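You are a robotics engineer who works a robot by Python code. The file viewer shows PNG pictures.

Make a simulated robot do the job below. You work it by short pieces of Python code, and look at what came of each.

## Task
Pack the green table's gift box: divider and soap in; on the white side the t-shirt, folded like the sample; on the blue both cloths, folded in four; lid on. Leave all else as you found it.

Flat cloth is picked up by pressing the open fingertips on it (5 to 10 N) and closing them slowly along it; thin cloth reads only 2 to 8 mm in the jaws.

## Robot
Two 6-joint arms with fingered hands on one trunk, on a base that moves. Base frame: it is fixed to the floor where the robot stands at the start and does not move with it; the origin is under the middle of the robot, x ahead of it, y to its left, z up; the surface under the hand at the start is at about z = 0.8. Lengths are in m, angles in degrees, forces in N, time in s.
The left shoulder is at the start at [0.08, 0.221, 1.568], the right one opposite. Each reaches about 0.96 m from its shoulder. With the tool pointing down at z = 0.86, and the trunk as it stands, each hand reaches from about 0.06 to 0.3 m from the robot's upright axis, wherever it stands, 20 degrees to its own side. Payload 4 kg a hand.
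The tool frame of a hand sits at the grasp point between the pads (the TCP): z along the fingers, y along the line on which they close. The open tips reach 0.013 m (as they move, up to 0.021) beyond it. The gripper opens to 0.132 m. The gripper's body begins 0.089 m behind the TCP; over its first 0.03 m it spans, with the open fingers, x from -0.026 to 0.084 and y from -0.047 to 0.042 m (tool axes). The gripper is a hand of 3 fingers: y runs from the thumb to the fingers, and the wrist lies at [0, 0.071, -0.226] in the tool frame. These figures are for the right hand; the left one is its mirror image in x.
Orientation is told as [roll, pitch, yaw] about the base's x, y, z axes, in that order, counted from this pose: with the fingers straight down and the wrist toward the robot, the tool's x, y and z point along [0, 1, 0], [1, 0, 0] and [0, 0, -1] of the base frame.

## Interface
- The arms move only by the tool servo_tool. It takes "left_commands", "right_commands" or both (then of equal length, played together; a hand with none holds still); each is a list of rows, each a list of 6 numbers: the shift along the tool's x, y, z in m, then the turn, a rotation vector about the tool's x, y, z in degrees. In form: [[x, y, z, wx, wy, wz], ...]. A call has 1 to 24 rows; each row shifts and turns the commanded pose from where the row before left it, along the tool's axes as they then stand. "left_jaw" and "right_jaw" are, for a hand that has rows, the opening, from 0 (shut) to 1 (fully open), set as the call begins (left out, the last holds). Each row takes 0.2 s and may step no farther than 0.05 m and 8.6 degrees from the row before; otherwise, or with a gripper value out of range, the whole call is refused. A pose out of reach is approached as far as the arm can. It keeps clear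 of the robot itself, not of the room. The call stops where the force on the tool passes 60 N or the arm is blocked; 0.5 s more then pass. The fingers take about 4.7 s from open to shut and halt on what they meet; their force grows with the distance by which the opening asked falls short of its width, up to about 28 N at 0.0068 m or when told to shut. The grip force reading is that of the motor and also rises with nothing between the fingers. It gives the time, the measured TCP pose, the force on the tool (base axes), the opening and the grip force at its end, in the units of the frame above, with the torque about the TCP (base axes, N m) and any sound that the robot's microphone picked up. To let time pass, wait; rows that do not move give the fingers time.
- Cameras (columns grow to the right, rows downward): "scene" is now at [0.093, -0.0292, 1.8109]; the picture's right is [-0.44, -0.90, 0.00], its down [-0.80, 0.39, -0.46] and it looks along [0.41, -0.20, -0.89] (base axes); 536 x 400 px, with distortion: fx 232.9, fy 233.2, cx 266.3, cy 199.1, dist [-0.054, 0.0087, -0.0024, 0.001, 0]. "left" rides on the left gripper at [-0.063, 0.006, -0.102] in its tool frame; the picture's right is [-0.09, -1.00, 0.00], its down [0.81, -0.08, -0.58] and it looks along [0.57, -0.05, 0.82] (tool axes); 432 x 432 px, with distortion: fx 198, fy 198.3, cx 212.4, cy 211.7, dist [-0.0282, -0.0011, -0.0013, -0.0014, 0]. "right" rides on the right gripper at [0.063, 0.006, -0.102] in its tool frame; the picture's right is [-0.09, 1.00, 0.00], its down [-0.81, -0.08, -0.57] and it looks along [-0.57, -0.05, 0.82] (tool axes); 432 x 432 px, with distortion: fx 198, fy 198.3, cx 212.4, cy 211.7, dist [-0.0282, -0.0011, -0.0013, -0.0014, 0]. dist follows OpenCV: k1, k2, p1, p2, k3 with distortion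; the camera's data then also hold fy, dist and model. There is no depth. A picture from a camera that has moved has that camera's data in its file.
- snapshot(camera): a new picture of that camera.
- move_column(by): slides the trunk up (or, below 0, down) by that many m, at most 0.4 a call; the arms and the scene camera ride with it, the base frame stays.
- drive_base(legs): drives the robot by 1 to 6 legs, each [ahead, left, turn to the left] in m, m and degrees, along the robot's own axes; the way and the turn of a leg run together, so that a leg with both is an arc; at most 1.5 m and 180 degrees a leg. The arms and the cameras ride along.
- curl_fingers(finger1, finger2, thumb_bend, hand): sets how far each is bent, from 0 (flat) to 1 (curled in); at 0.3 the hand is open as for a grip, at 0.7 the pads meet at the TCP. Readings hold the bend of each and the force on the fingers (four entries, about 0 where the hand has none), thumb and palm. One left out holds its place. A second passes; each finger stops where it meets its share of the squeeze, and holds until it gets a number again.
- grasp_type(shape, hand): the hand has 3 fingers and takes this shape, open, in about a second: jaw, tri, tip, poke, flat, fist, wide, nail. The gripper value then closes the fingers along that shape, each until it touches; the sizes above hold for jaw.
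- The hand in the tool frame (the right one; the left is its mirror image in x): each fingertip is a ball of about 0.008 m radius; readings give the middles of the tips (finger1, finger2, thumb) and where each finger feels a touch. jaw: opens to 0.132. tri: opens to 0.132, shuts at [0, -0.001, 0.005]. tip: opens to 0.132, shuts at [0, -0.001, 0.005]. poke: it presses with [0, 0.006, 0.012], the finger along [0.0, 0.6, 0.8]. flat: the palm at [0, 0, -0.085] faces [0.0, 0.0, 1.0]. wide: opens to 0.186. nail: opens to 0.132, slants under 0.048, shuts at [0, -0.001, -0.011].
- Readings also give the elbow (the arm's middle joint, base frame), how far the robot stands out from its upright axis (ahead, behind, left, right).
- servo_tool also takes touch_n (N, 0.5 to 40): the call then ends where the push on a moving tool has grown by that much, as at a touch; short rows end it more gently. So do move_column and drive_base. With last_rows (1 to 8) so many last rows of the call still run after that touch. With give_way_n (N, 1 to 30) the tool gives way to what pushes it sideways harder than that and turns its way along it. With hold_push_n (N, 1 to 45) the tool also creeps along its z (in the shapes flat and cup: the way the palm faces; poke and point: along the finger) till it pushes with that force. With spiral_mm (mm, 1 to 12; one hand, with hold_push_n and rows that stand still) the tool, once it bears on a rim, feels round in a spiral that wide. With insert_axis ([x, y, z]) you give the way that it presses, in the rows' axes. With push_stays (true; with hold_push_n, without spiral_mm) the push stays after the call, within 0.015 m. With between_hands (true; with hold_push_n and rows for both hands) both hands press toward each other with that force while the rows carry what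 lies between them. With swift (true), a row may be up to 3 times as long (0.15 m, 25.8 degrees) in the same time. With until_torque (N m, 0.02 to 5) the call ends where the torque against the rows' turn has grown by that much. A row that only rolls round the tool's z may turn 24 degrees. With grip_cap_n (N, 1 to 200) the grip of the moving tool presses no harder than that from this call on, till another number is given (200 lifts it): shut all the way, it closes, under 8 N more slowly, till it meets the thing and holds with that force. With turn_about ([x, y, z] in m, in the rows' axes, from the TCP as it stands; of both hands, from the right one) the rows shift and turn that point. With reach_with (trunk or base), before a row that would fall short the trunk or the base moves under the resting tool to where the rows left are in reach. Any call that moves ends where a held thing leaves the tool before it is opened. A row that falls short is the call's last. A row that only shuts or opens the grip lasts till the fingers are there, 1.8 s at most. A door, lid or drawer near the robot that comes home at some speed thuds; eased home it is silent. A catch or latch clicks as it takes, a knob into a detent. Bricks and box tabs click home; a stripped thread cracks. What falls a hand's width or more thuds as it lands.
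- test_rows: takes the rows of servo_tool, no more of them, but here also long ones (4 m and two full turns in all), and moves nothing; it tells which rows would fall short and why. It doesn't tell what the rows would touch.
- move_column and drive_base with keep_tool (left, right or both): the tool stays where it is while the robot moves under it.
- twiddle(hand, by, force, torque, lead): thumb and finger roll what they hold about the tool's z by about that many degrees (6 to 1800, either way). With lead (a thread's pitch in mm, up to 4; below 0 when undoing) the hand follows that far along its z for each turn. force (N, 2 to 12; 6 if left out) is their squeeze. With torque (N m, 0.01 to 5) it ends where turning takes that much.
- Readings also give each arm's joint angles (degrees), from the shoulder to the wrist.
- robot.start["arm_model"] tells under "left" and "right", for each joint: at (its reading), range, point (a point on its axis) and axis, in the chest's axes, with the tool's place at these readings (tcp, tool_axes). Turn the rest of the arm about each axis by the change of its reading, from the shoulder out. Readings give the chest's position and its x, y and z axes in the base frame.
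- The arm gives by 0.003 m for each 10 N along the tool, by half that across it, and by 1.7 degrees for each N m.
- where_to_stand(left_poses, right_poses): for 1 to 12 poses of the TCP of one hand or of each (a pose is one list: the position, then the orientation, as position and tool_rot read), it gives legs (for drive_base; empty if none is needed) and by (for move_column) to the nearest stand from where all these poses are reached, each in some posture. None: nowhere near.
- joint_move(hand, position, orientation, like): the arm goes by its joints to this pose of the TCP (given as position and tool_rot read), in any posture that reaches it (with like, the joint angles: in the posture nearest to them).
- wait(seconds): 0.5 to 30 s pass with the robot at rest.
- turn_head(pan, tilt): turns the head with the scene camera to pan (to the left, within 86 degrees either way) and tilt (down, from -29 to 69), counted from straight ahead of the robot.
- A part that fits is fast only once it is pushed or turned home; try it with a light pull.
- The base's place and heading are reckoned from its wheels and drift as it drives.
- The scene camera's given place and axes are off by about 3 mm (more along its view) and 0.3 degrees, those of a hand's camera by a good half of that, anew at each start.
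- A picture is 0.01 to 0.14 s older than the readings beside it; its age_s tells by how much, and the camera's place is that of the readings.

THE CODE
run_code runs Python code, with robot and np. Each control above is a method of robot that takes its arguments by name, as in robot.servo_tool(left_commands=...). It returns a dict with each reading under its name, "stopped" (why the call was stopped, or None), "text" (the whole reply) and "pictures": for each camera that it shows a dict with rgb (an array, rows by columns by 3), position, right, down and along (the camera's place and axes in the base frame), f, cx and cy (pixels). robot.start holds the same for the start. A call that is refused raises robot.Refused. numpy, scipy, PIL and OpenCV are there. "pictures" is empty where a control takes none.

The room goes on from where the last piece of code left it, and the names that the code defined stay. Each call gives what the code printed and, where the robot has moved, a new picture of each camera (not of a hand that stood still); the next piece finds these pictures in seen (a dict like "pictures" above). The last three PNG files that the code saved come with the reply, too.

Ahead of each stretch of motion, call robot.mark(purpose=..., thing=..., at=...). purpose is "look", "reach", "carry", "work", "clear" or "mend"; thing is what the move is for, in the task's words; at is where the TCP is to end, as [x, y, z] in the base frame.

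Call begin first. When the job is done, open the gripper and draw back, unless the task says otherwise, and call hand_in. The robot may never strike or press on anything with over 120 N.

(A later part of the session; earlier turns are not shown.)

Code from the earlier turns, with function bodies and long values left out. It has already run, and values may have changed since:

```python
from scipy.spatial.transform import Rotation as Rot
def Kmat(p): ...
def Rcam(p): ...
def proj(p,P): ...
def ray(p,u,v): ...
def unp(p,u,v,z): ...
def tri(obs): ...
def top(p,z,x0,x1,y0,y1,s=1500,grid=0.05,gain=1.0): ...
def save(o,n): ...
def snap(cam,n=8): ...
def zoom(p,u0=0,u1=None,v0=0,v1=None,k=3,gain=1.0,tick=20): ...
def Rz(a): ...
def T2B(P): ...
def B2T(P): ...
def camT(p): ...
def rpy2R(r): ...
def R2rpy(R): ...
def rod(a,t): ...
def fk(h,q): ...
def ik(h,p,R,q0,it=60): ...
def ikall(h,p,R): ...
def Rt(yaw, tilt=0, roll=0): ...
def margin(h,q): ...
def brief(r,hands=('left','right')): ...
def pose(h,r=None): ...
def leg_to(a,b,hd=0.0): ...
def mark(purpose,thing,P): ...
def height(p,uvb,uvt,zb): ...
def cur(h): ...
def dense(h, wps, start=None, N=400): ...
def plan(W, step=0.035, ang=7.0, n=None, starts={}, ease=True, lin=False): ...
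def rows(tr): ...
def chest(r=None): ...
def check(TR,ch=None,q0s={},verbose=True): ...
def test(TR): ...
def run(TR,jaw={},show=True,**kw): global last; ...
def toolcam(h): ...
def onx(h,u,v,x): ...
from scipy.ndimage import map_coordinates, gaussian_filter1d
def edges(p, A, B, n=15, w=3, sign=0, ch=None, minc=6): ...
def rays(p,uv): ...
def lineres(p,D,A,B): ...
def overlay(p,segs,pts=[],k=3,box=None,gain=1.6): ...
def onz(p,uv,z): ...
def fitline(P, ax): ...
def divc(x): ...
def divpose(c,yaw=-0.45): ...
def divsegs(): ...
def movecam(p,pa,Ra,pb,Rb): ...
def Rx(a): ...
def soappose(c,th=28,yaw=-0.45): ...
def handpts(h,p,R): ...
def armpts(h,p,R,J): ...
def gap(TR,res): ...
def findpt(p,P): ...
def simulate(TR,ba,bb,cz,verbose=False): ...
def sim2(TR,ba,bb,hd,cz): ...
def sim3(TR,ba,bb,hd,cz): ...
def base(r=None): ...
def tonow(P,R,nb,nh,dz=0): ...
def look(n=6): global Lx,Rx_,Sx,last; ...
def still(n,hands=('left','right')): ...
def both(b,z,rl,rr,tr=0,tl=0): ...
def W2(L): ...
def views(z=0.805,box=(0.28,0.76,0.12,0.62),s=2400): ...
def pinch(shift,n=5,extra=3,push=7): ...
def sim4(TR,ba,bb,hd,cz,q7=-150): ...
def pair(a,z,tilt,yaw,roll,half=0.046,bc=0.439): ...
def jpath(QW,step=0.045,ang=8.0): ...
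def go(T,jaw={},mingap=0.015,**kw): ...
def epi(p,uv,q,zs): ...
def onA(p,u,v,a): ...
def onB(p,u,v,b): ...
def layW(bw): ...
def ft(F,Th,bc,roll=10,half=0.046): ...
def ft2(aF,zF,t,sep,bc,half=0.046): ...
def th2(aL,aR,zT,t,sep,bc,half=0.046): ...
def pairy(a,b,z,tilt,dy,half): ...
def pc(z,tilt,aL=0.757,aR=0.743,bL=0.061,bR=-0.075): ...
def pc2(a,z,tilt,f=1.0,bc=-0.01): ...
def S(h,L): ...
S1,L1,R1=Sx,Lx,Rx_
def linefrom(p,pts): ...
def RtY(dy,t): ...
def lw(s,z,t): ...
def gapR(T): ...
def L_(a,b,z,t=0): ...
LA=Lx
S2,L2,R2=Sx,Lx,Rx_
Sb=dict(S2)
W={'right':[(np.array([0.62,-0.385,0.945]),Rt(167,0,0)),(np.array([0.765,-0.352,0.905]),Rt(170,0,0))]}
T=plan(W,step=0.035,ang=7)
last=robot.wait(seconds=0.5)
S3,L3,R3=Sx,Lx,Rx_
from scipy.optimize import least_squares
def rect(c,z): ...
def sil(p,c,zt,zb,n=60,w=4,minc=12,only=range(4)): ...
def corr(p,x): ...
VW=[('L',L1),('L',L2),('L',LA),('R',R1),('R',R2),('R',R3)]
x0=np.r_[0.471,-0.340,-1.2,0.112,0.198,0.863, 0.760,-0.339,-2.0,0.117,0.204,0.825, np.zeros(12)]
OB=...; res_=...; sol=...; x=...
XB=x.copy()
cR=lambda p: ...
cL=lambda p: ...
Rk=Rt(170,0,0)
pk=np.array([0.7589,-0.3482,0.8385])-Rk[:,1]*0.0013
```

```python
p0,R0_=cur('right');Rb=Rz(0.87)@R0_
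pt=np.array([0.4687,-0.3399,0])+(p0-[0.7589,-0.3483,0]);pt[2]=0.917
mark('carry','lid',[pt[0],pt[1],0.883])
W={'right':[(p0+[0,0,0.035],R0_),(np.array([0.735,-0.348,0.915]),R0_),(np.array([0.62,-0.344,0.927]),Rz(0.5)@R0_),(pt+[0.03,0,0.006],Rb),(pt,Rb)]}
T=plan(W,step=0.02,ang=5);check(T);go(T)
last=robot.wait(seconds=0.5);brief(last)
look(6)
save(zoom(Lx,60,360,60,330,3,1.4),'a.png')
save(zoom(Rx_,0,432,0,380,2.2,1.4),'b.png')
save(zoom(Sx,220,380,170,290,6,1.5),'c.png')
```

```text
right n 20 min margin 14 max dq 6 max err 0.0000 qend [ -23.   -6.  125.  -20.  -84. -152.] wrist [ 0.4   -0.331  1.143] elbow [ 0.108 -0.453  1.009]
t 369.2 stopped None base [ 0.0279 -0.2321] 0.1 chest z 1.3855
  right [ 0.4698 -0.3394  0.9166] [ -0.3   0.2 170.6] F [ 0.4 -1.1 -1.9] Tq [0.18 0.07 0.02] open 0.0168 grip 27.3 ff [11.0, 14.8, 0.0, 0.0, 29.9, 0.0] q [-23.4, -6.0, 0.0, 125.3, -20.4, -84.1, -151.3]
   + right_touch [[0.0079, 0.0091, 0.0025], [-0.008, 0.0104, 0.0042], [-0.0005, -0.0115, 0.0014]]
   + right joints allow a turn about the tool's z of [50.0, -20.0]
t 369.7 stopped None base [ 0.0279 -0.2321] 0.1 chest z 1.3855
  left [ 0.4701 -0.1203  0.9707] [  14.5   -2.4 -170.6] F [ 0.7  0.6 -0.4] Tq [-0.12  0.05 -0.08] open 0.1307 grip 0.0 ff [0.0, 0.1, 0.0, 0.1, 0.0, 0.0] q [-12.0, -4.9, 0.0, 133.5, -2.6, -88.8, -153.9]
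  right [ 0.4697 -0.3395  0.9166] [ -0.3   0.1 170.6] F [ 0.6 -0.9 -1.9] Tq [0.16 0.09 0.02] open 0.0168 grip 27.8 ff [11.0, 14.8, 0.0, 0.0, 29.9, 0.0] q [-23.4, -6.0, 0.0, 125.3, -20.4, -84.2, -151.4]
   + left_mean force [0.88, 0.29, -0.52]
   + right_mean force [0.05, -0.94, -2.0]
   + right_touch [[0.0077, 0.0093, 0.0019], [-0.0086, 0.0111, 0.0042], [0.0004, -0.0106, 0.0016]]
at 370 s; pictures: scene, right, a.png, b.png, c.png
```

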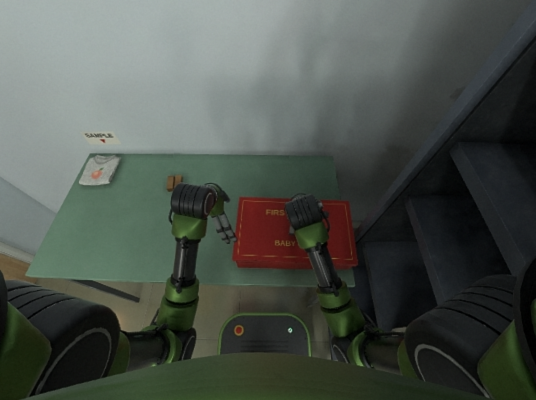

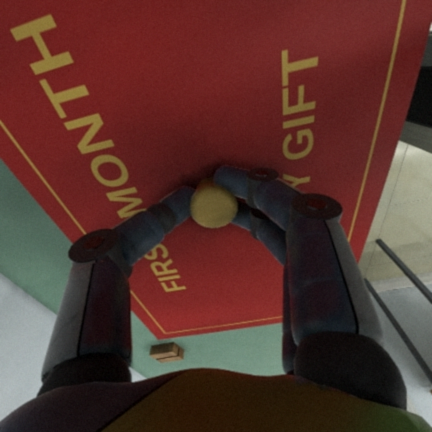

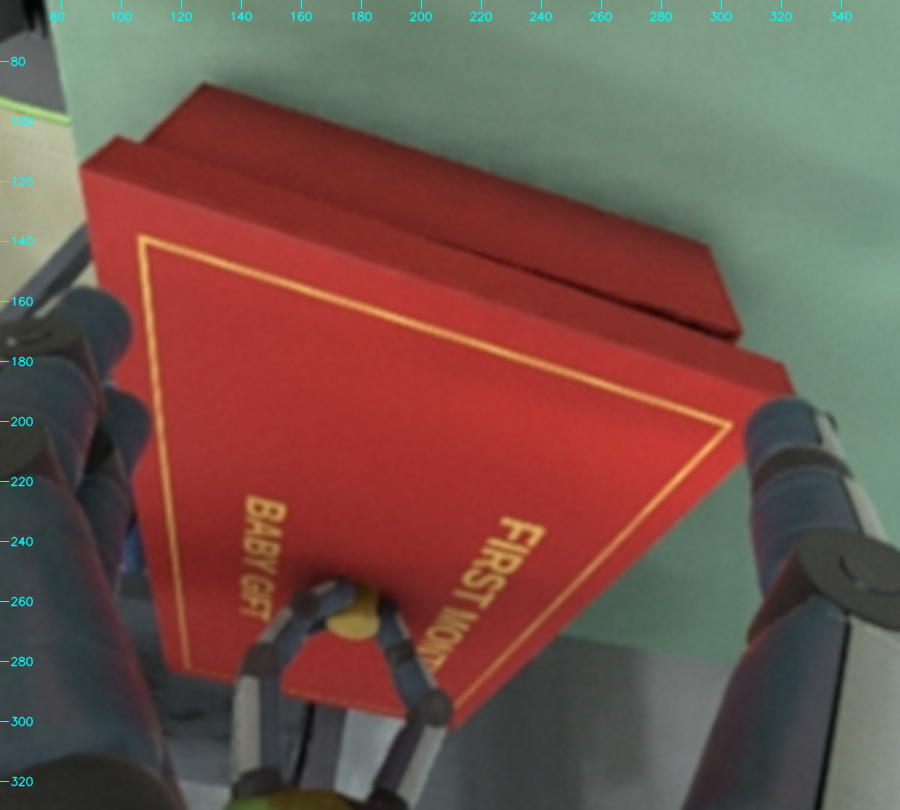

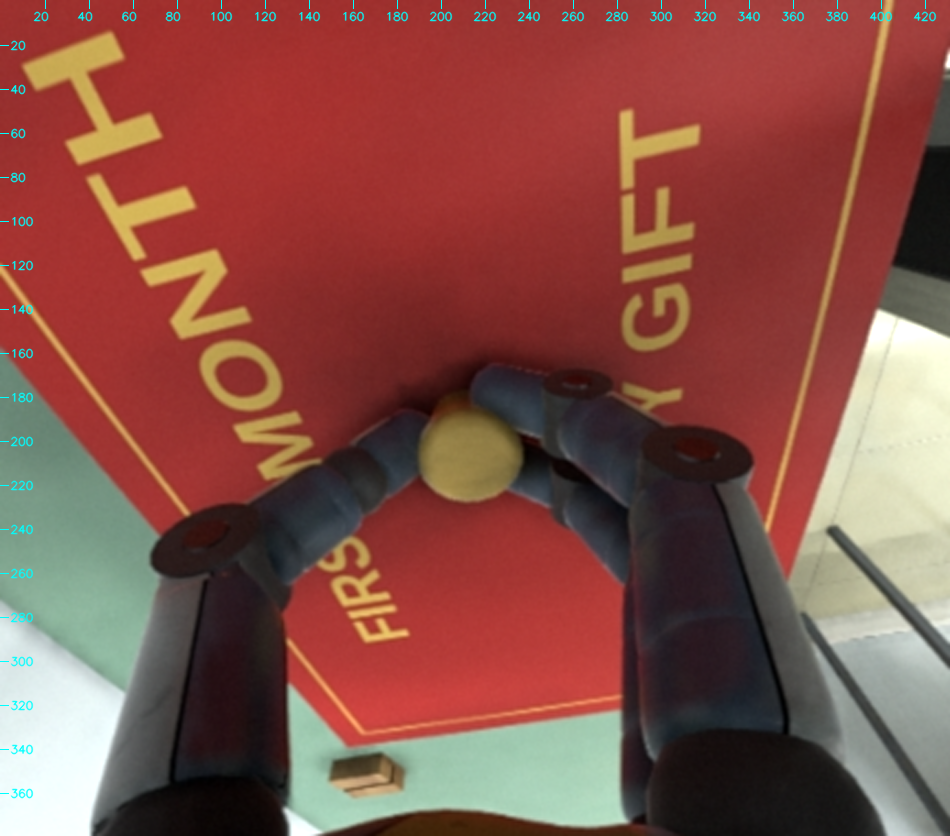

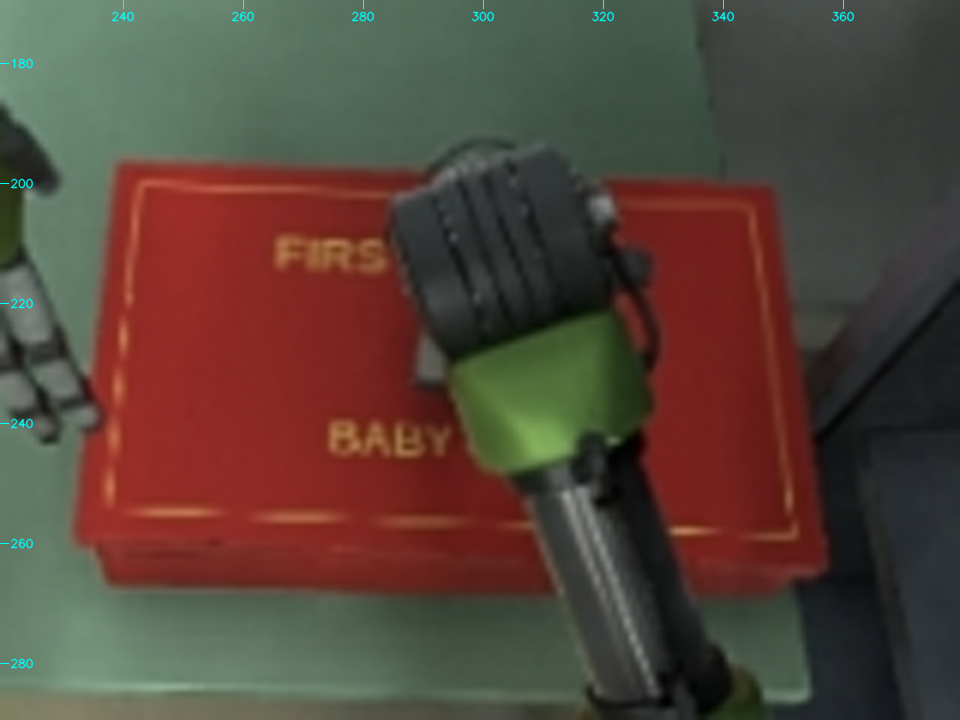

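```python
def rect6(y,ha,hb,dz=0):
    M=Rot.from_euler('xyz',y[3:6],degrees=True).as_matrix()
    return y[:3]+np.array([[-ha,hb,dz],[ha,hb,dz],[ha,-hb,dz],[-ha,-hb,dz]])@M.T
def gold(p,Rr,n=70,w=4):
    im=np.asarray(p['rgb'],np.float32);out=[];H,Wd=im.shape[:2]
    for i in range(4):
        A,B=Rr[i],Rr[(i+1)%4];pts=[]
        for t in np.linspace(0.03,0.97,n):
            P=A+t*(B-A);q=proj(p,P)
            if not(7<q[0]<Wd-7 and 7<q[1]<H-7): continue
            d=proj(p,P+(B-A)*1e-3)-q;d/=np.linalg.norm(d);m=np.array([-d[1],d[0]]);s=np.arange(-w-3,w+3.01,0.1)
            g=0;r=0
            for o in (-1,0,1):
                xy=q+d*o+s[:,None]*m;g=g+map_coordinates(im[...,1],[xy[:,1],xy[:,0]],order=1)/3;r=r+map_coordinates(im[...,0],[xy[:,1],xy[:,0]],order=1)/3
            gs=gaussian_filter1d(g,6);k=30+np.argmax(gs[30:-30]);lo=max(gs[k-28],gs[k+28])
            if gs[k]-lo>12 and (r-g)[k-28]>25 and (r-g)[k+28]>25 and 30<k<len(s)-31:
                ww=np.clip(gs[k-25:k+26]-lo-0.2*(gs[k]-lo),0,None);pts.append(q+m*(ww@s[k-25:k+26])/ww.sum())
        if len(pts)>3: out.append((i,np.array(pts)))
    return out
def fitgold(views,y0,dims,free_dims=False,prior=None):
    z=np.r_[y0,dims]
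    for w in (5,2):
        ob=[(q,i,rays(q,pts)) for q in views for i,pts in gold(q,rect6(z[:6],*z[6:]),w=w)]
        def f(z,det=False):
            Rr=rect6(z[:6],*z[6:]);r=[lineres(q,D,Rr[i],Rr[(i+1)%4])/0.25*min(1,np.sqrt(10/len(D))) for q,i,D in ob]
            if det: return [(i,len(D),np.median(lineres(q,D,Rr[i],Rr[(i+1)%4])).round(2)) for q,i,D in ob]
            return np.concatenate(r+[(z[6:]-dims)/(0.01 if free_dims else 1e-5)]+([prior(z)] if prior else []))
        s=least_squares(f,z,loss='soft_l1',x_scale=[.001]*3+[.1]*3+[.001]*2);z=s.x
    return z,f(z,True),np.sqrt(np.diag(np.linalg.inv(s.jac.T@s.jac)))
yl=np.array([0.7589,-0.3483,0.823,0,0,-2.2])
z,d,sd=fitgold([cL(L1),cL(L2),cR(R1),cR(R2),cR(R3)],yl,np.array([0.1008,0.186]),True,lambda z:np.r_[(z[2]-0.823)/1e-4,z[3:5]/0.02]);print(z.round(4),d);GD=z[6:]
p,R=cur('right');y0=np.array([0.4687,-0.3399,0.823+p[2]-0.8384,0,0,-1.5])
for nm,vs in [('L',[cL(Lx)]),('R',[cR(Rx_)]),('both',[cL(Lx),cR(Rx_)])]:
    z,d,sd=fitgold(vs,y0,GD);print(nm,z[:6].round(4),sd[:6].round(4),d)
# the box as the left camera alone sees it from this same place
q=cL(L2);ob=[(i,bt,rays(q,pts)) for i,bt,pts in sil(q,XB[:5],XB[5],0.8,w=2,minc=7)]
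def fb(c):
    return np.concatenate([lineres(q,D,rect(np.r_[c,XB[3:5]],0.8 if bt else XB[5])[i],rect(np.r_[c,XB[3:5]],0.8 if bt else XB[5])[(i+1)%4]) for i,bt,D in ob])
print('box L2',least_squares(fb,XB[:3],loss='soft_l1',f_scale=0.3,x_scale=[.001,.001,.1]).x.round(4))
```

```text
[ 0.7587 -0.3482  0.823   0.076  -0.0513 -2.3811  0.1009  0.185 ] [(0, 54, np.float64(0.11)), (1, 31, np.float64(0.06)), (3, 48, np.float64(-0.34)), (0, 58, np.float64(-0.06)), (1, 7, np.float64(-0.13)), (3, 52, np.float64(-0.1)), (0, 34, np.float64(-0.07)), (1, 20, np.float64(-0.07)), (3, 45, np.float64(0.03)), (1, 9, np.float64(-0.08)), (2, 12, np.float64(0.0)), (3, 57, np.float64(0.06)), (0, 69, np.float64(-0.05)), (1, 54, np.float64(0.05)), (3, 24, np.float64(0.2))]
L [ 0.4674 -0.3382  0.9021 -0.3441 -2.2091 -2.697 ] [0.0002 0.0003 0.0002 0.1076 0.1695 0.0684] [(0, 70, np.float64(0.0)), (1, 64, np.float64(0.0)), (3, 70, np.float64(0.0))]
R [ 0.4675 -0.3378  0.9027 -0.3386 -2.2484 -2.5876] [0.0003 0.0007 0.0001 0.0822 0.1774 0.0762] [(0, 52, np.float64(0.01)), (1, 33, np.float64(-0.01)), (3, 28, np.float64(-0.0))]
both [ 0.4675 -0.3377  0.9026 -0.3369 -2.2649 -2.6411] [0.0002 0.0001 0.0001 0.0352 0.1043 0.0438] [(0, 70, np.float64(0.02)), (1, 64, np.float64(0.23)), (3, 70, np.float64(0.09)), (0, 52, np.float64(-0.03)), (1, 33, np.float64(-0.05)), (3, 28, np.float64(-0.04))]
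box L2 [ 0.4682 -0.3399 -1.4887]
at 370 s; pictures: none, as the robot has not moved
```

```python
def lidnow(y0):
    z,d,sd=fitgold([cL(Lx),cR(Rx_)],y0,GD);return z[:6]
def toolfor(y,tgt):
    p,R=cur('right');M=Rot.from_euler('xyz',y[3:6],degrees=True).as_matrix();D=Rz(tgt[3])@M.T
    return np.array(tgt[:3])+D@(p-y[:3]),D@R
y=z[:6].copy();BX=[0.4685,-0.3399,-1.45]
P=toolfor(y,[BX[0],BX[1],0.892,BX[2]])
go(plan({'right':[P]},n=4))
last=robot.wait(seconds=0.5)
look(6);y=lidnow(np.array([BX[0],BX[1],0.892,0,0,BX[2]]));print(y.round(4))
save(zoom(Lx,60,360,60,330,3,1.4),'a.png')
```

```text
t 371.1 stopped None base [ 0.0279 -0.2321] 0.1 chest z 1.3855
  right [ 0.4711 -0.3418  0.9059] [ -0.3  -2.3 172.2] F [ 0.3 -0.9 -1.7] Tq [0.14 0.04 0.02] open 0.0168 grip 28.1 ff [11.4, 15.4, 0.1, 0.0, 32.7, 0.0] q [-21.8, -5.3, 0.0, 123.2, -17.5, -84.1, -153.8]
   + right_touch [[0.0078, 0.0088, 0.0018], [-0.0078, 0.0114, 0.0032], [-0.0006, -0.0117, 0.003]]
   + right joints allow a turn about the tool's z of [60.0, -10.0]
[ 0.4684 -0.3398  0.8921  0.0106  0.5245 -1.0698]
at 372 s; pictures: scene, right, a.png
```

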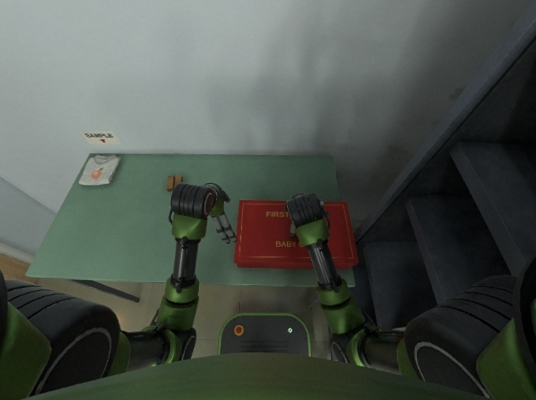

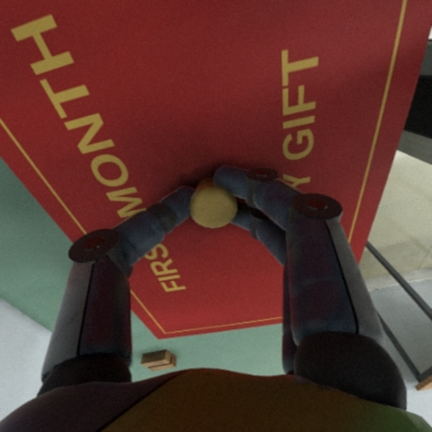

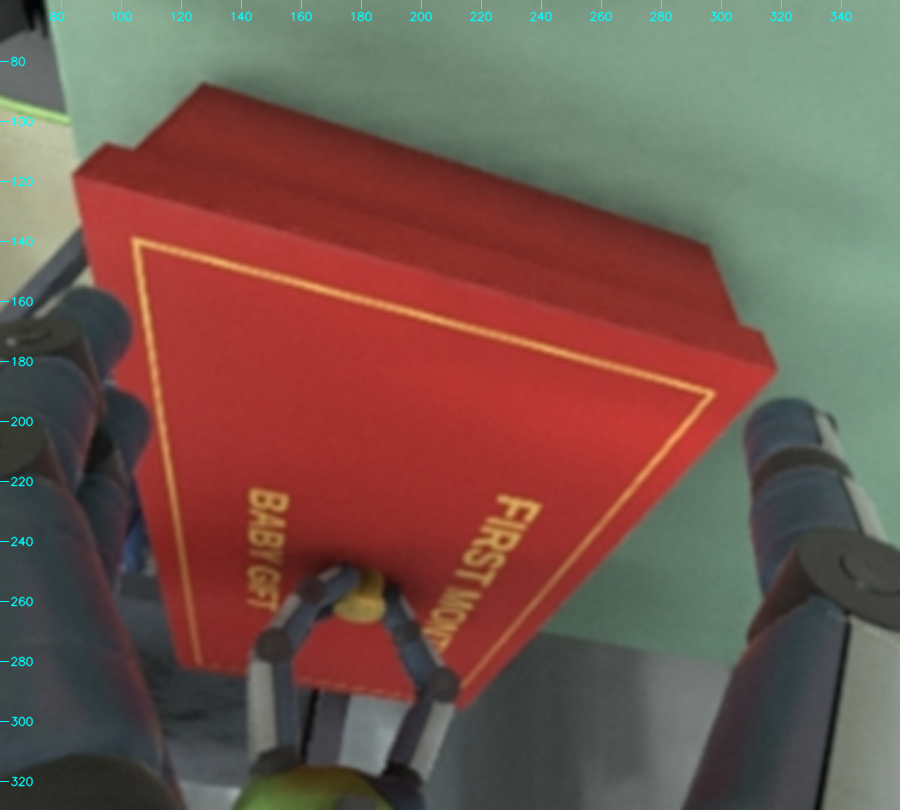

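```python
P=toolfor(y,[BX[0],BX[1],0.8895,BX[2]])
go(plan({'right':[P]},n=3,ease=False))
last=robot.wait(seconds=0.5)
look(6);y=lidnow(np.array([BX[0],BX[1],0.89,0,0,BX[2]]));print(y.round(4))
```

```text
t 372.7 stopped None base [ 0.0279 -0.2321] 0.1 chest z 1.3855
  right [ 0.4711 -0.3416  0.9028] [ -0.3  -1.9 171.7] F [ 0.3 -1.1 -2.1] Tq [0.17 0.03 0.03] open 0.0168 grip 28.2 ff [11.5, 15.3, 0.0, 0.0, 32.6, 0.1] q [-22.1, -5.7, 0.0, 122.9, -18.2, -83.3, -152.9]
   + right_touch [[0.008, 0.0098, 0.0027], [-0.0081, 0.011, 0.0034], [-0.0008, -0.012, 0.0033]]
   + right joints allow a turn about the tool's z of [60.0, -10.0]
[ 0.4685 -0.3397  0.8891  0.0134  0.1114 -1.5731]
at 373 s; pictures: scene, right
```

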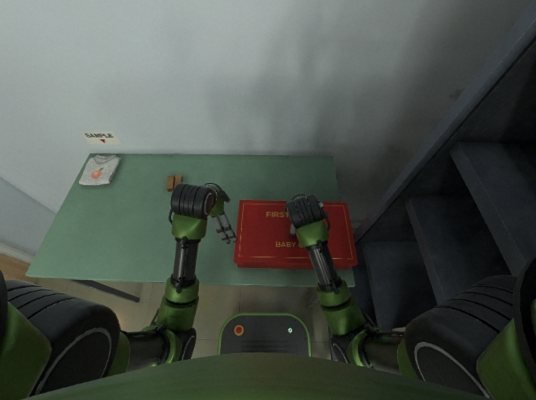

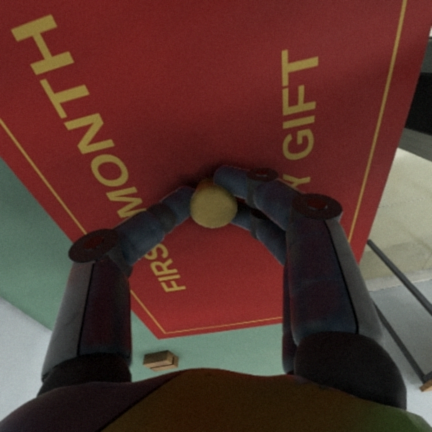

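```python
p,R=cur('right')
mark('work','lid',[p[0],p[1],0.881])
go(plan({'right':[(p+[0,0,-0.026],R)]},n=10,ease=False),touch_n=6)
print([l for l in last['text'].split('\n') if 'sound' in l.lower() or 'click' in l.lower()])
look(6);y=lidnow(np.array([BX[0],BX[1],cur('right')[0][2]-0.0137,0,0,BX[2]]));print(y.round(4))
save(zoom(Lx,60,360,60,330,3,1.4),'a.png')
```

```text
t 375.8 stopped stopped in row 10 (right hand): the force on the tool changed by as much as was asked; the commanded pose now lies on the row's line, as far along as the tool got base [ 0.0279 -0.2321] 0.1 chest z 1.3854
  right [ 0.4712 -0.3411  0.8824] [ -0.3  -1.7 171.7] F [-0.3 -1.3 -0.3] Tq [ 0.18 -0.16  0.05] open 0.0168 grip 27.4 ff [11.9, 15.1, 0.0, 0.1, 37.3, 0.0] q [-22.2, -6.8, 0.0, 120.4, -18.4, -79.7, -151.6]
   + right_touch [[0.0086, 0.0099, 0.0014], [-0.0088, 0.0108, 0.0039], [-0.0002, -0.0126, 0.0041]]
   + right joints allow a turn about the tool's z of [60.0, -10.0]
   + stopped in row 10 (right hand) the force on the tool changed by as much as was asked; the commanded pose now lies on the row's line, as far along as the tool got
[]
[ 0.4687 -0.3394  0.8686  0.0393 -0.1489 -1.5468]
at 376 s; pictures: scene, right, a.png
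```

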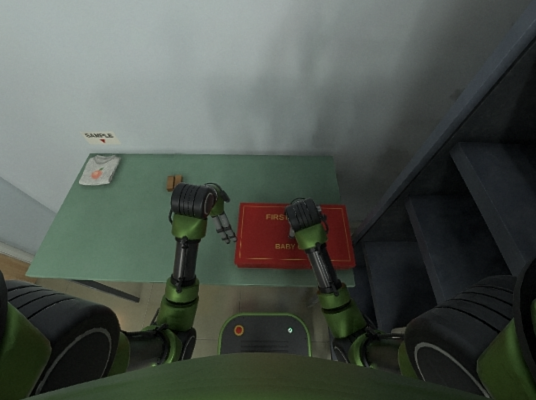

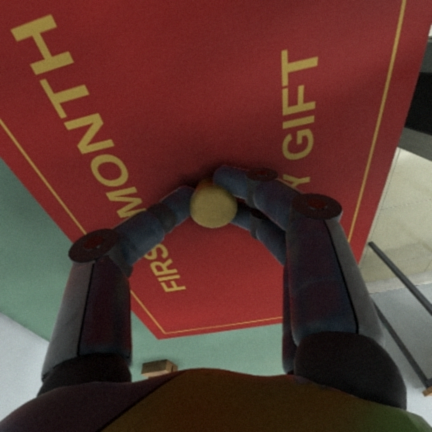

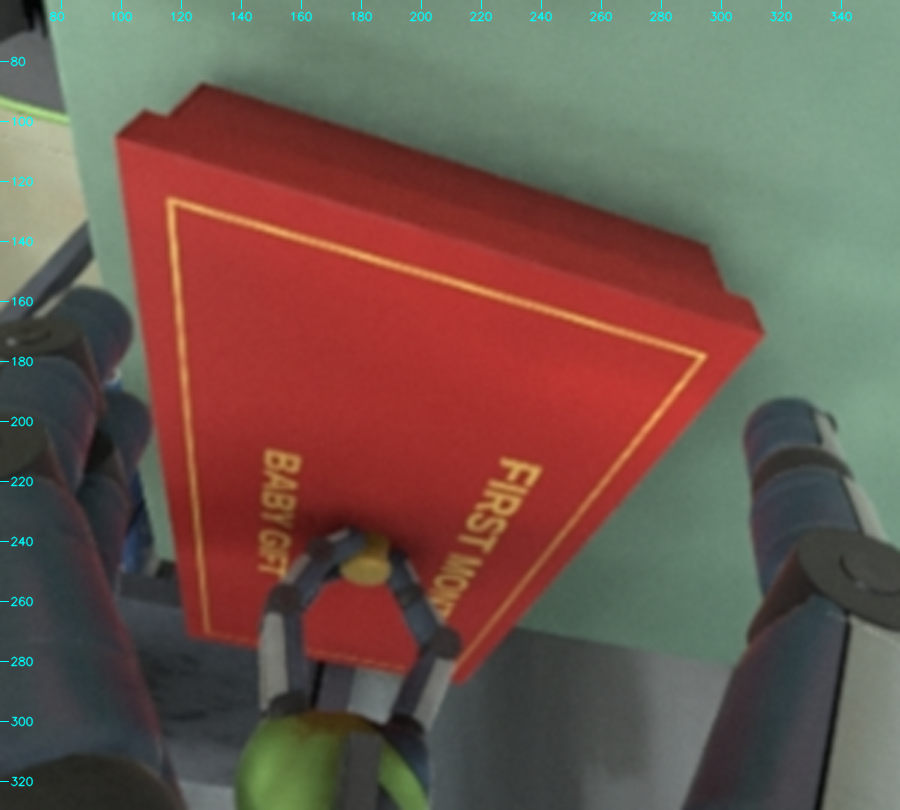

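```python
p,R=cur('right'); print(p)
mark('work','lid',p)
run(still(6,('right',)),hold_push_n=14)
brief(last)
print(last['text'][:1500])
look(6)
print(lidnow(np.array([BX[0],BX[1],0.868,0,0,BX[2]])))
```

```text
[ 0.4712 -0.3411  0.8824]
t 377.2 stopped None base [ 0.0279 -0.2321] 0.1 chest z 1.3856
  right [ 0.4715 -0.3409  0.8818] [ -0.4  -1.4 171.7] F [-1.6 -2.1 11.5] Tq [ 0.13 -0.13  0.04] open 0.0172 grip 28.0 ff [12.7, 17.8, 0.1, 0.0, 47.4, 0.0] q [-22.2, -6.9, 0.0, 120.2, -18.5, -79.2, -151.5]
   + left_mean force [0.78, 0.32, -0.45]
   + right_mean force [-1.66, -1.4, 9.52]
   + right_touch [[0.0078, 0.0092, 0.003], [-0.0084, 0.0113, 0.0045], [0.0014, -0.0114, 0.0054]]
   + right joints allow a turn about the tool's z of [60.0, -10.0]
t 377.2 stopped None base [ 0.0279 -0.2321] 0.1 chest z 1.3856
  left [ 0.4694 -0.1201  0.9708] [  14.5   -2.4 -170.6] F [ 0.5  0.8 -0.6] Tq [-0.13  0.04 -0.06] open 0.1307 grip 0.1 ff [0.0, 0.0, 0.1, 0.0, 0.0, 0.0] q [-12.0, -4.8, 0.0, 133.4, -2.6, -88.7, -153.9]
  right [ 0.4715 -0.3409  0.8818] [ -0.4  -1.4 171.7] F [-1.6 -2.1 11.5] Tq [ 0.13 -0.13  0.04] open 0.0172 grip 28.0 ff [12.7, 17.8, 0.1, 0.0, 47.4, 0.0] q [-22.2, -6.9, 0.0, 120.2, -18.5, -79.2, -151.5]
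   + left_mean force [0.78, 0.32, -0.45]
   + right_mean force [-1.66, -1.4, 9.52]
   + right_touch [[0.0078, 0.0092, 0.003], [-0.0084, 0.0113, 0.0045], [0.0014, -0.0114, 0.0054]]
   + right joints allow a turn about the tool's z of [60.0, -10.0]
t: 377.2
left_position: [0.3779, -0.3033, 0.9708]
left_tool_rot: [14.5, -2.4, 165.0]
left_force: [0.8, 0.5, -0.6]
left_mean force: [0.78, 0.32, -0.45]
left_wrist_torque: [-0.1, 0.09, -0.06]
left_opening: 0.1307
left_gripper_force: 0.1
left_shape: jaw
left_bend: [0.3, 0.3, 0.3]
left_finger forces: [0.0, 0.0, 0.1, 0.0, 0.0, 0.0]
left_fingertips: [[-0.0124, 0.0726, 0.005], [0.012, 0.0743, 0.005], [-0.0003, -0.0745, 0.0043]]
left_joint angles: [-12.0, -4.8, 0.0, 133.4, -2.6, -88.7, -153.9]
left_elbow: [0.098, -0.06, 1.009]
right_position: [0.2886, -0.5052, 0.8818]
right_tool_rot: [-0.4, -1.4, 147.3]
right_force: [-2.3, -1.3, 11.5]
right_mean force: [-1.66, -1.4, 9.52]
right_wrist_torque: [0.07, -0.17, 0.04]
right_opening: 0.0172
right_gripper_force: 28.0
right_shape: jaw
right_bend: [0.68, 0.67, 0.65]
right_finger forces: [12.7, 17.8, 0.1, 0.0, 47.4, 0.0]
right_fingertips: [[0.0122, 0.012, 0.004], [-0.0125, 0.0139, 0.0034], [0.0004, -0.014, 0.0022]]
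right_touch: [[0.0078, 0.0092, 0.003], [-0.0084, 0.0113, 0.0045], [0.0014, -0.0114, 0.0054]]
right_joint angles: [-22.2, -6.9, 0.0, 120.2, -18.5, -79.2, -151.5]
right_elbow: [-0.096, -0.458, 1.009]
right joints allow a turn about the tool's z of: [60.0, -10.0]
trunk travel left (down, up): [-0.638, 0.202]
robot x, y, heading: [-0.0705, -0.2229, -24.3]
stands out: [0.53, 0.29, 0.31, 0.31]
chest position: [-0.0704, -0.2247, 1.3856]
chest axes: [[0.9109, -0.4126, -0.0004], [0.4126, 0.9109, -0.0002], [0.0004, 0.0, 1.0]]
head pan, tilt: [0
[ 0.469  -0.3391  0.8682  0.0427 -0.0977 -1.5531]
at 377 s; pictures: scene
```

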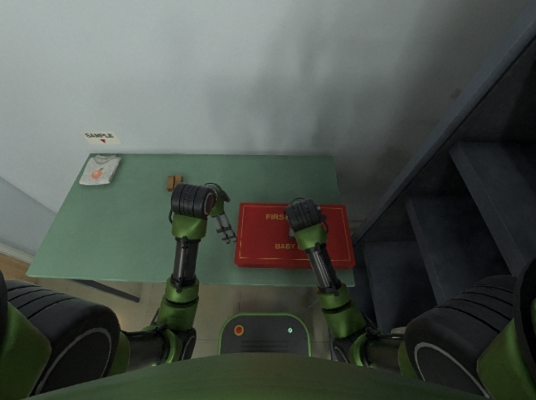

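```python
from PIL import Image
l=robot.snapshot(camera='left'); r=robot.snapshot(camera='right')
def rgbof(x,n):
    return x['pictures'][n]['rgb'] if 'pictures' in x else x['rgb']
a=np.hstack([rgbof(l,'left'),rgbof(r,'right')])
Image.fromarray(a.astype(np.uint8)).resize((1728,864),Image.LANCZOS).save('hands.png')
import inspect
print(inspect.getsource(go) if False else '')
```

```text
at 377 s; pictures: hands.png
```

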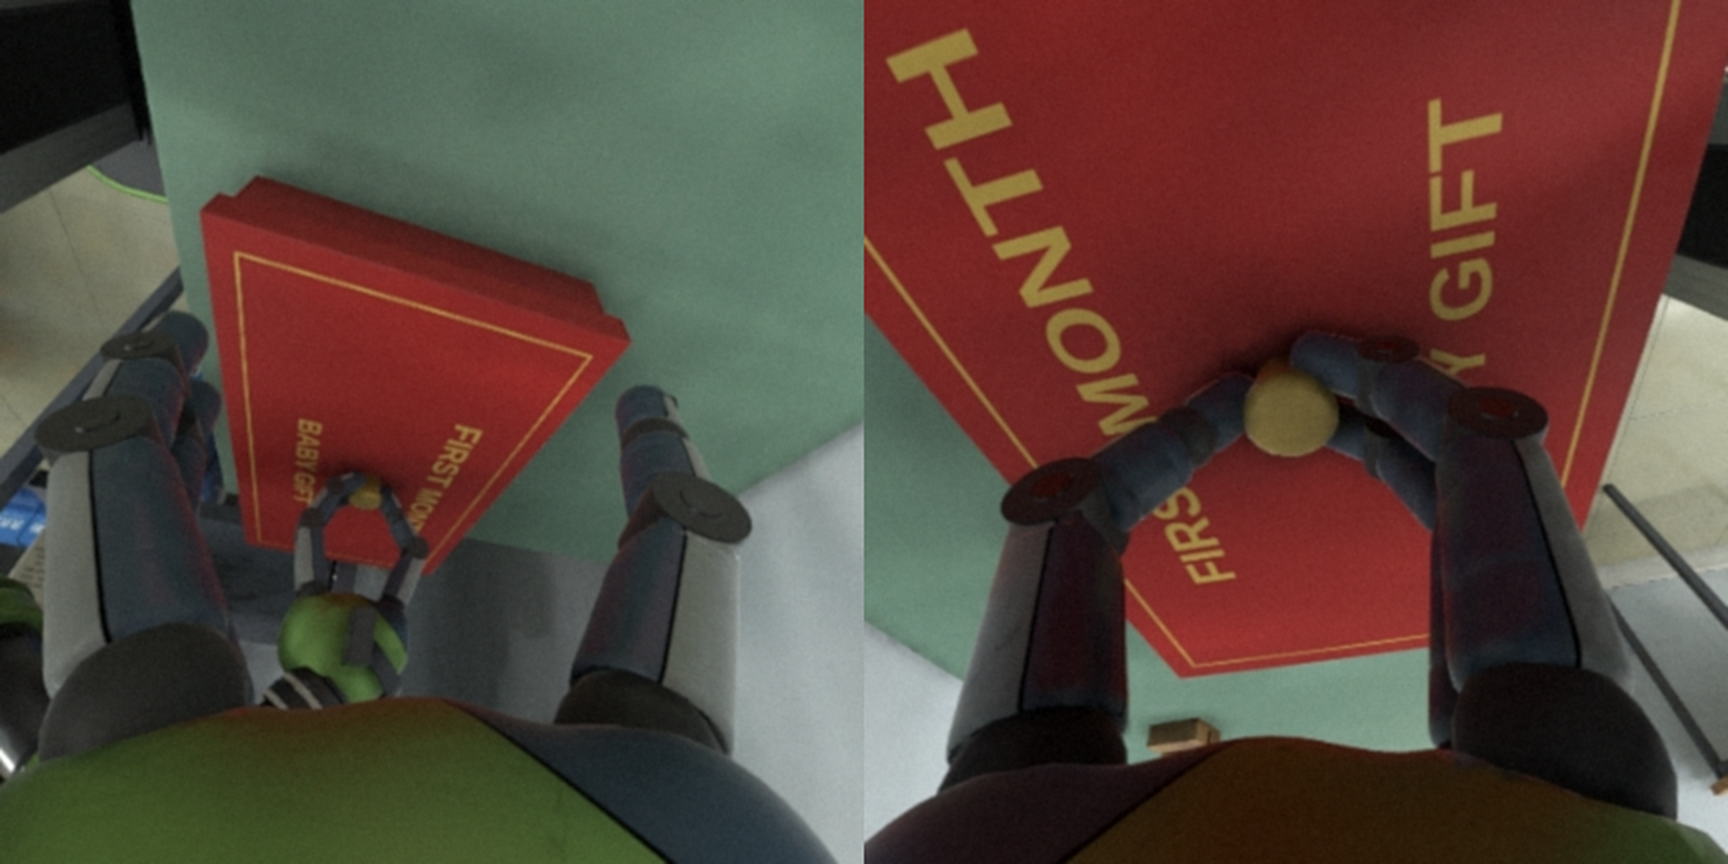

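```python
p,R=cur('right')
mark('clear','lid',np.array([p[0]-0.02,p[1],0.98]))
run({'right':[[0,0,-0.0025,0,0,0]]}) if False else None
last=robot.servo_tool(right_commands=[[0,0,-0.0028,0,0,0]])
brief(last)
last=robot.servo_tool(right_commands=[[0,0,0,0,0,0]]*4,right_jaw=0.45)
brief(last)
```

```text
t 377.7 stopped None base [ 0.0279 -0.2321] 0.1 chest z 1.3854
  left [ 0.47   -0.1201  0.9706] [  14.5   -2.4 -170.6] F [ 0.7  0.6 -0.5] Tq [-0.11  0.06 -0.06] open 0.1307 grip 0.0 ff [0.1, 0.1, 0.0, 0.0, 0.0, 0.1] q [-12.0, -4.8, 0.0, 133.4, -2.6, -88.8, -153.9]
  right [ 0.4717 -0.3409  0.882 ] [ -0.4  -1.6 171.7] F [-2.4 -0.3  6.9] Tq [ 0.2  -0.11  0.05] open 0.0168 grip 27.8 ff [12.7, 17.6, 0.1, 0.1, 43.7, 0.1] q [-22.1, -6.8, 0.0, 120.2, -18.4, -79.5, -151.6]
   + right_touch [[0.0081, 0.009, 0.0031], [-0.009, 0.0104, 0.0036], [0.0011, -0.0116, 0.0045]]
   + right joints allow a turn about the tool's z of [60.0, -10.0]
t 382.1 stopped None base [ 0.0279 -0.2321] 0.1 chest z 1.3855
  left [ 0.4699 -0.1201  0.9707] [  14.5   -2.4 -170.6] F [ 0.8  0.6 -0.3] Tq [-0.09  0.08 -0.08] open 0.1307 grip 0.0 ff [0.1, 0.0, 0.0, 0.1, 0.0, 0.0] q [-12.0, -4.8, 0.0, 133.4, -2.6, -88.8, -153.9]
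  right [ 0.4714 -0.3407  0.8843] [ -0.4  -1.3 171.7] F [-0.9 -0.3  4.1] Tq [-0.   -0.19  0.  ] open 0.0605 grip 0.1 ff [0.0, 0.0, 0.1, 0.1, 4.8, 0.1] q [-22.3, -6.9, 0.0, 120.6, -18.7, -79.5, -151.5]
   + left_mean force [0.86, 0.35, -0.36]
   + right_mean force [-0.96, -0.55, 1.93]
   + right_touch [None, None, [0.0025, -0.0438, 0.0141]]
   + right joints allow a turn about the tool's z of [60.0, -10.0]
at 382 s; pictures: scene, right
```

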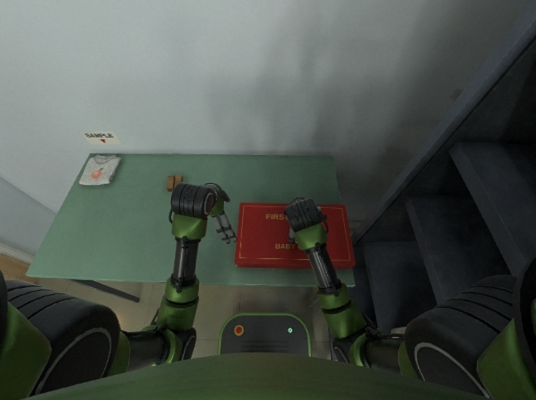

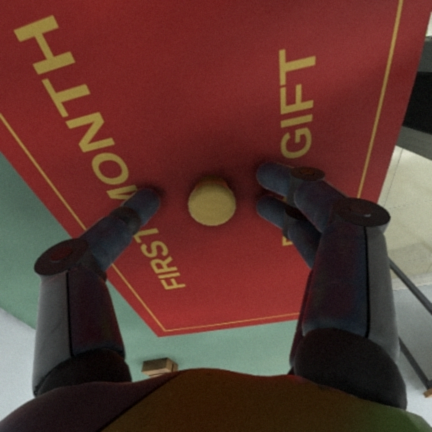

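```python
p,R=cur('right')
tgt=np.array([p[0]-0.02,p[1]+0.0,1.0])
mark('clear','lid',tgt)
T=plan({'right':[(p+np.array([0,0,0.04]),R),(tgt,R)]})
go(T)
brief(last)
look(6)
print(lidnow(np.array([BX[0],BX[1],0.868,0,0,BX[2]])))
s=robot.snapshot(camera='scene')
im=rgbof(s,'scene')
Image.fromarray(im.astype(np.uint8)).crop((10,110,390,300)).resize((1520,760),Image.LANCZOS).save('final.png')
```

```text
t 383.8 stopped None base [ 0.0279 -0.2321] 0.1 chest z 1.3855
  right [ 0.4525 -0.3417  0.9946] [ -0.3  -1.6 171.7] F [ 0.7 -0.8 -0.3] Tq [0.12 0.12 0.  ] open 0.0597 grip 0.0 ff [0.1, 0.0, 0.1, 0.1, 0.0, 0.0] q [-23.4, -0.8, 0.0, 135.3, -19.1, -99.7, -157.3]
   + right joints allow a turn about the tool's z of [30.0, -10.0]
t 383.8 stopped None base [ 0.0279 -0.2321] 0.1 chest z 1.3855
  left [ 0.47   -0.1202  0.9707] [  14.5   -2.4 -170.6] F [ 0.7  0.8 -0.4] Tq [-0.13  0.06 -0.08] open 0.1307 grip 0.1 ff [0.0, 0.0, 0.0, 0.1, 0.0, 0.1] q [-12.0, -4.9, 0.0, 133.5, -2.6, -88.8, -153.9]
  right [ 0.4525 -0.3417  0.9946] [ -0.3  -1.6 171.7] F [ 0.7 -0.8 -0.3] Tq [0.12 0.12 0.  ] open 0.0597 grip 0.0 ff [0.1, 0.0, 0.1, 0.1, 0.0, 0.0] q [-23.4, -0.8, 0.0, 135.3, -19.1, -99.7, -157.3]
   + right joints allow a turn about the tool's z of [30.0, -10.0]
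[ 0.4698 -0.3393  0.8685  0.0711 -0.1442 -1.4096]
at 384 s; pictures: scene, right, final.png
```

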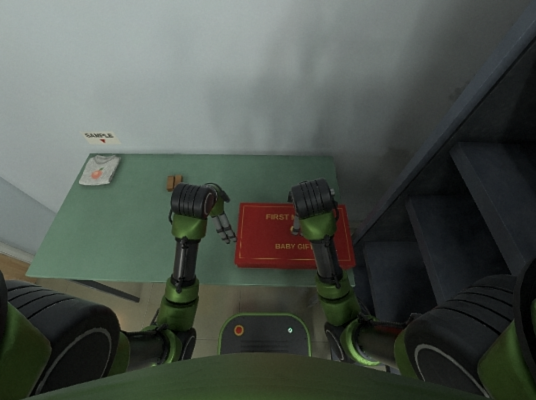

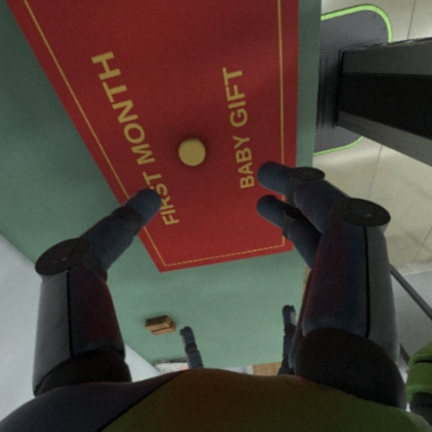

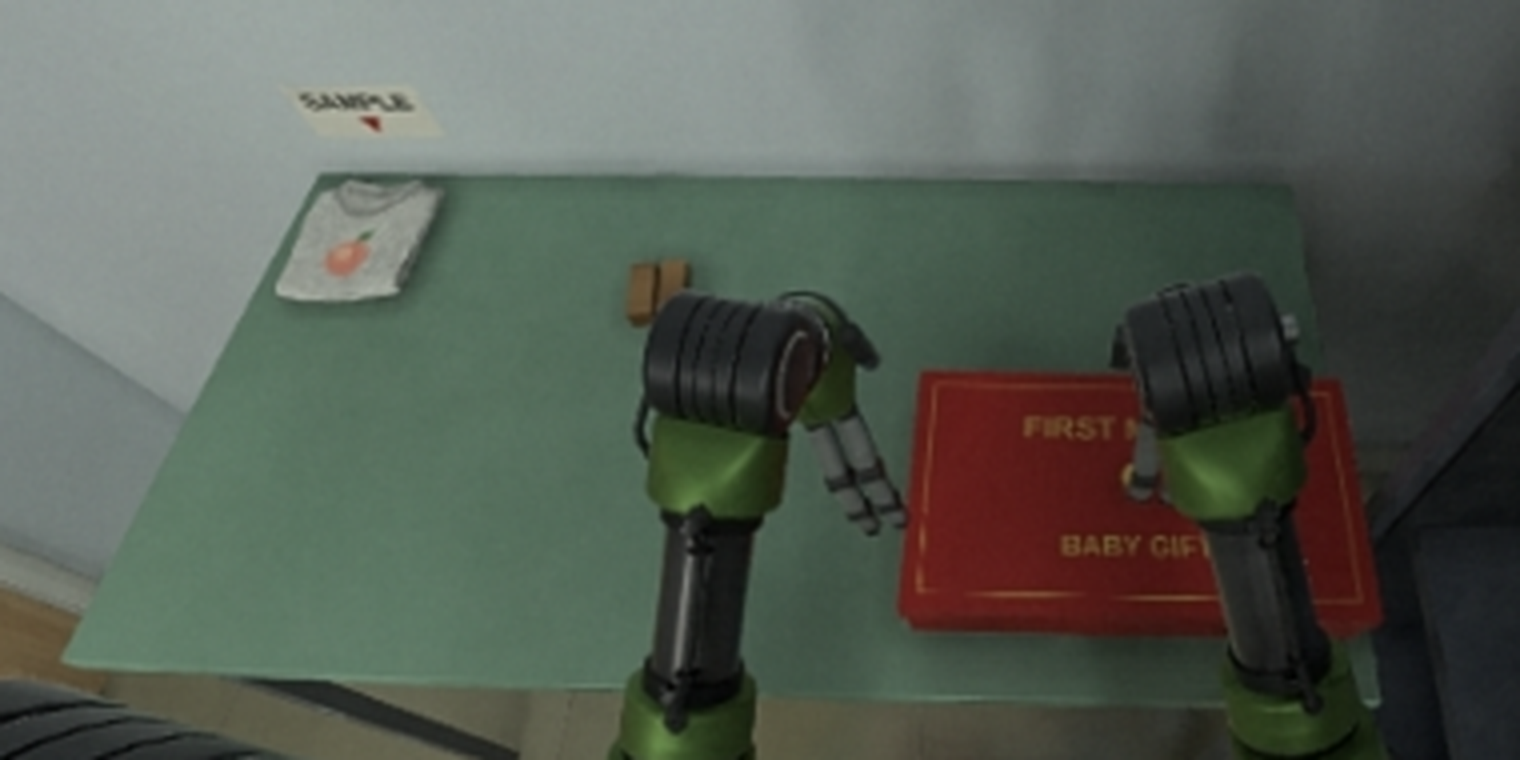

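Request:
hand_in()

```text
Handed in.
```

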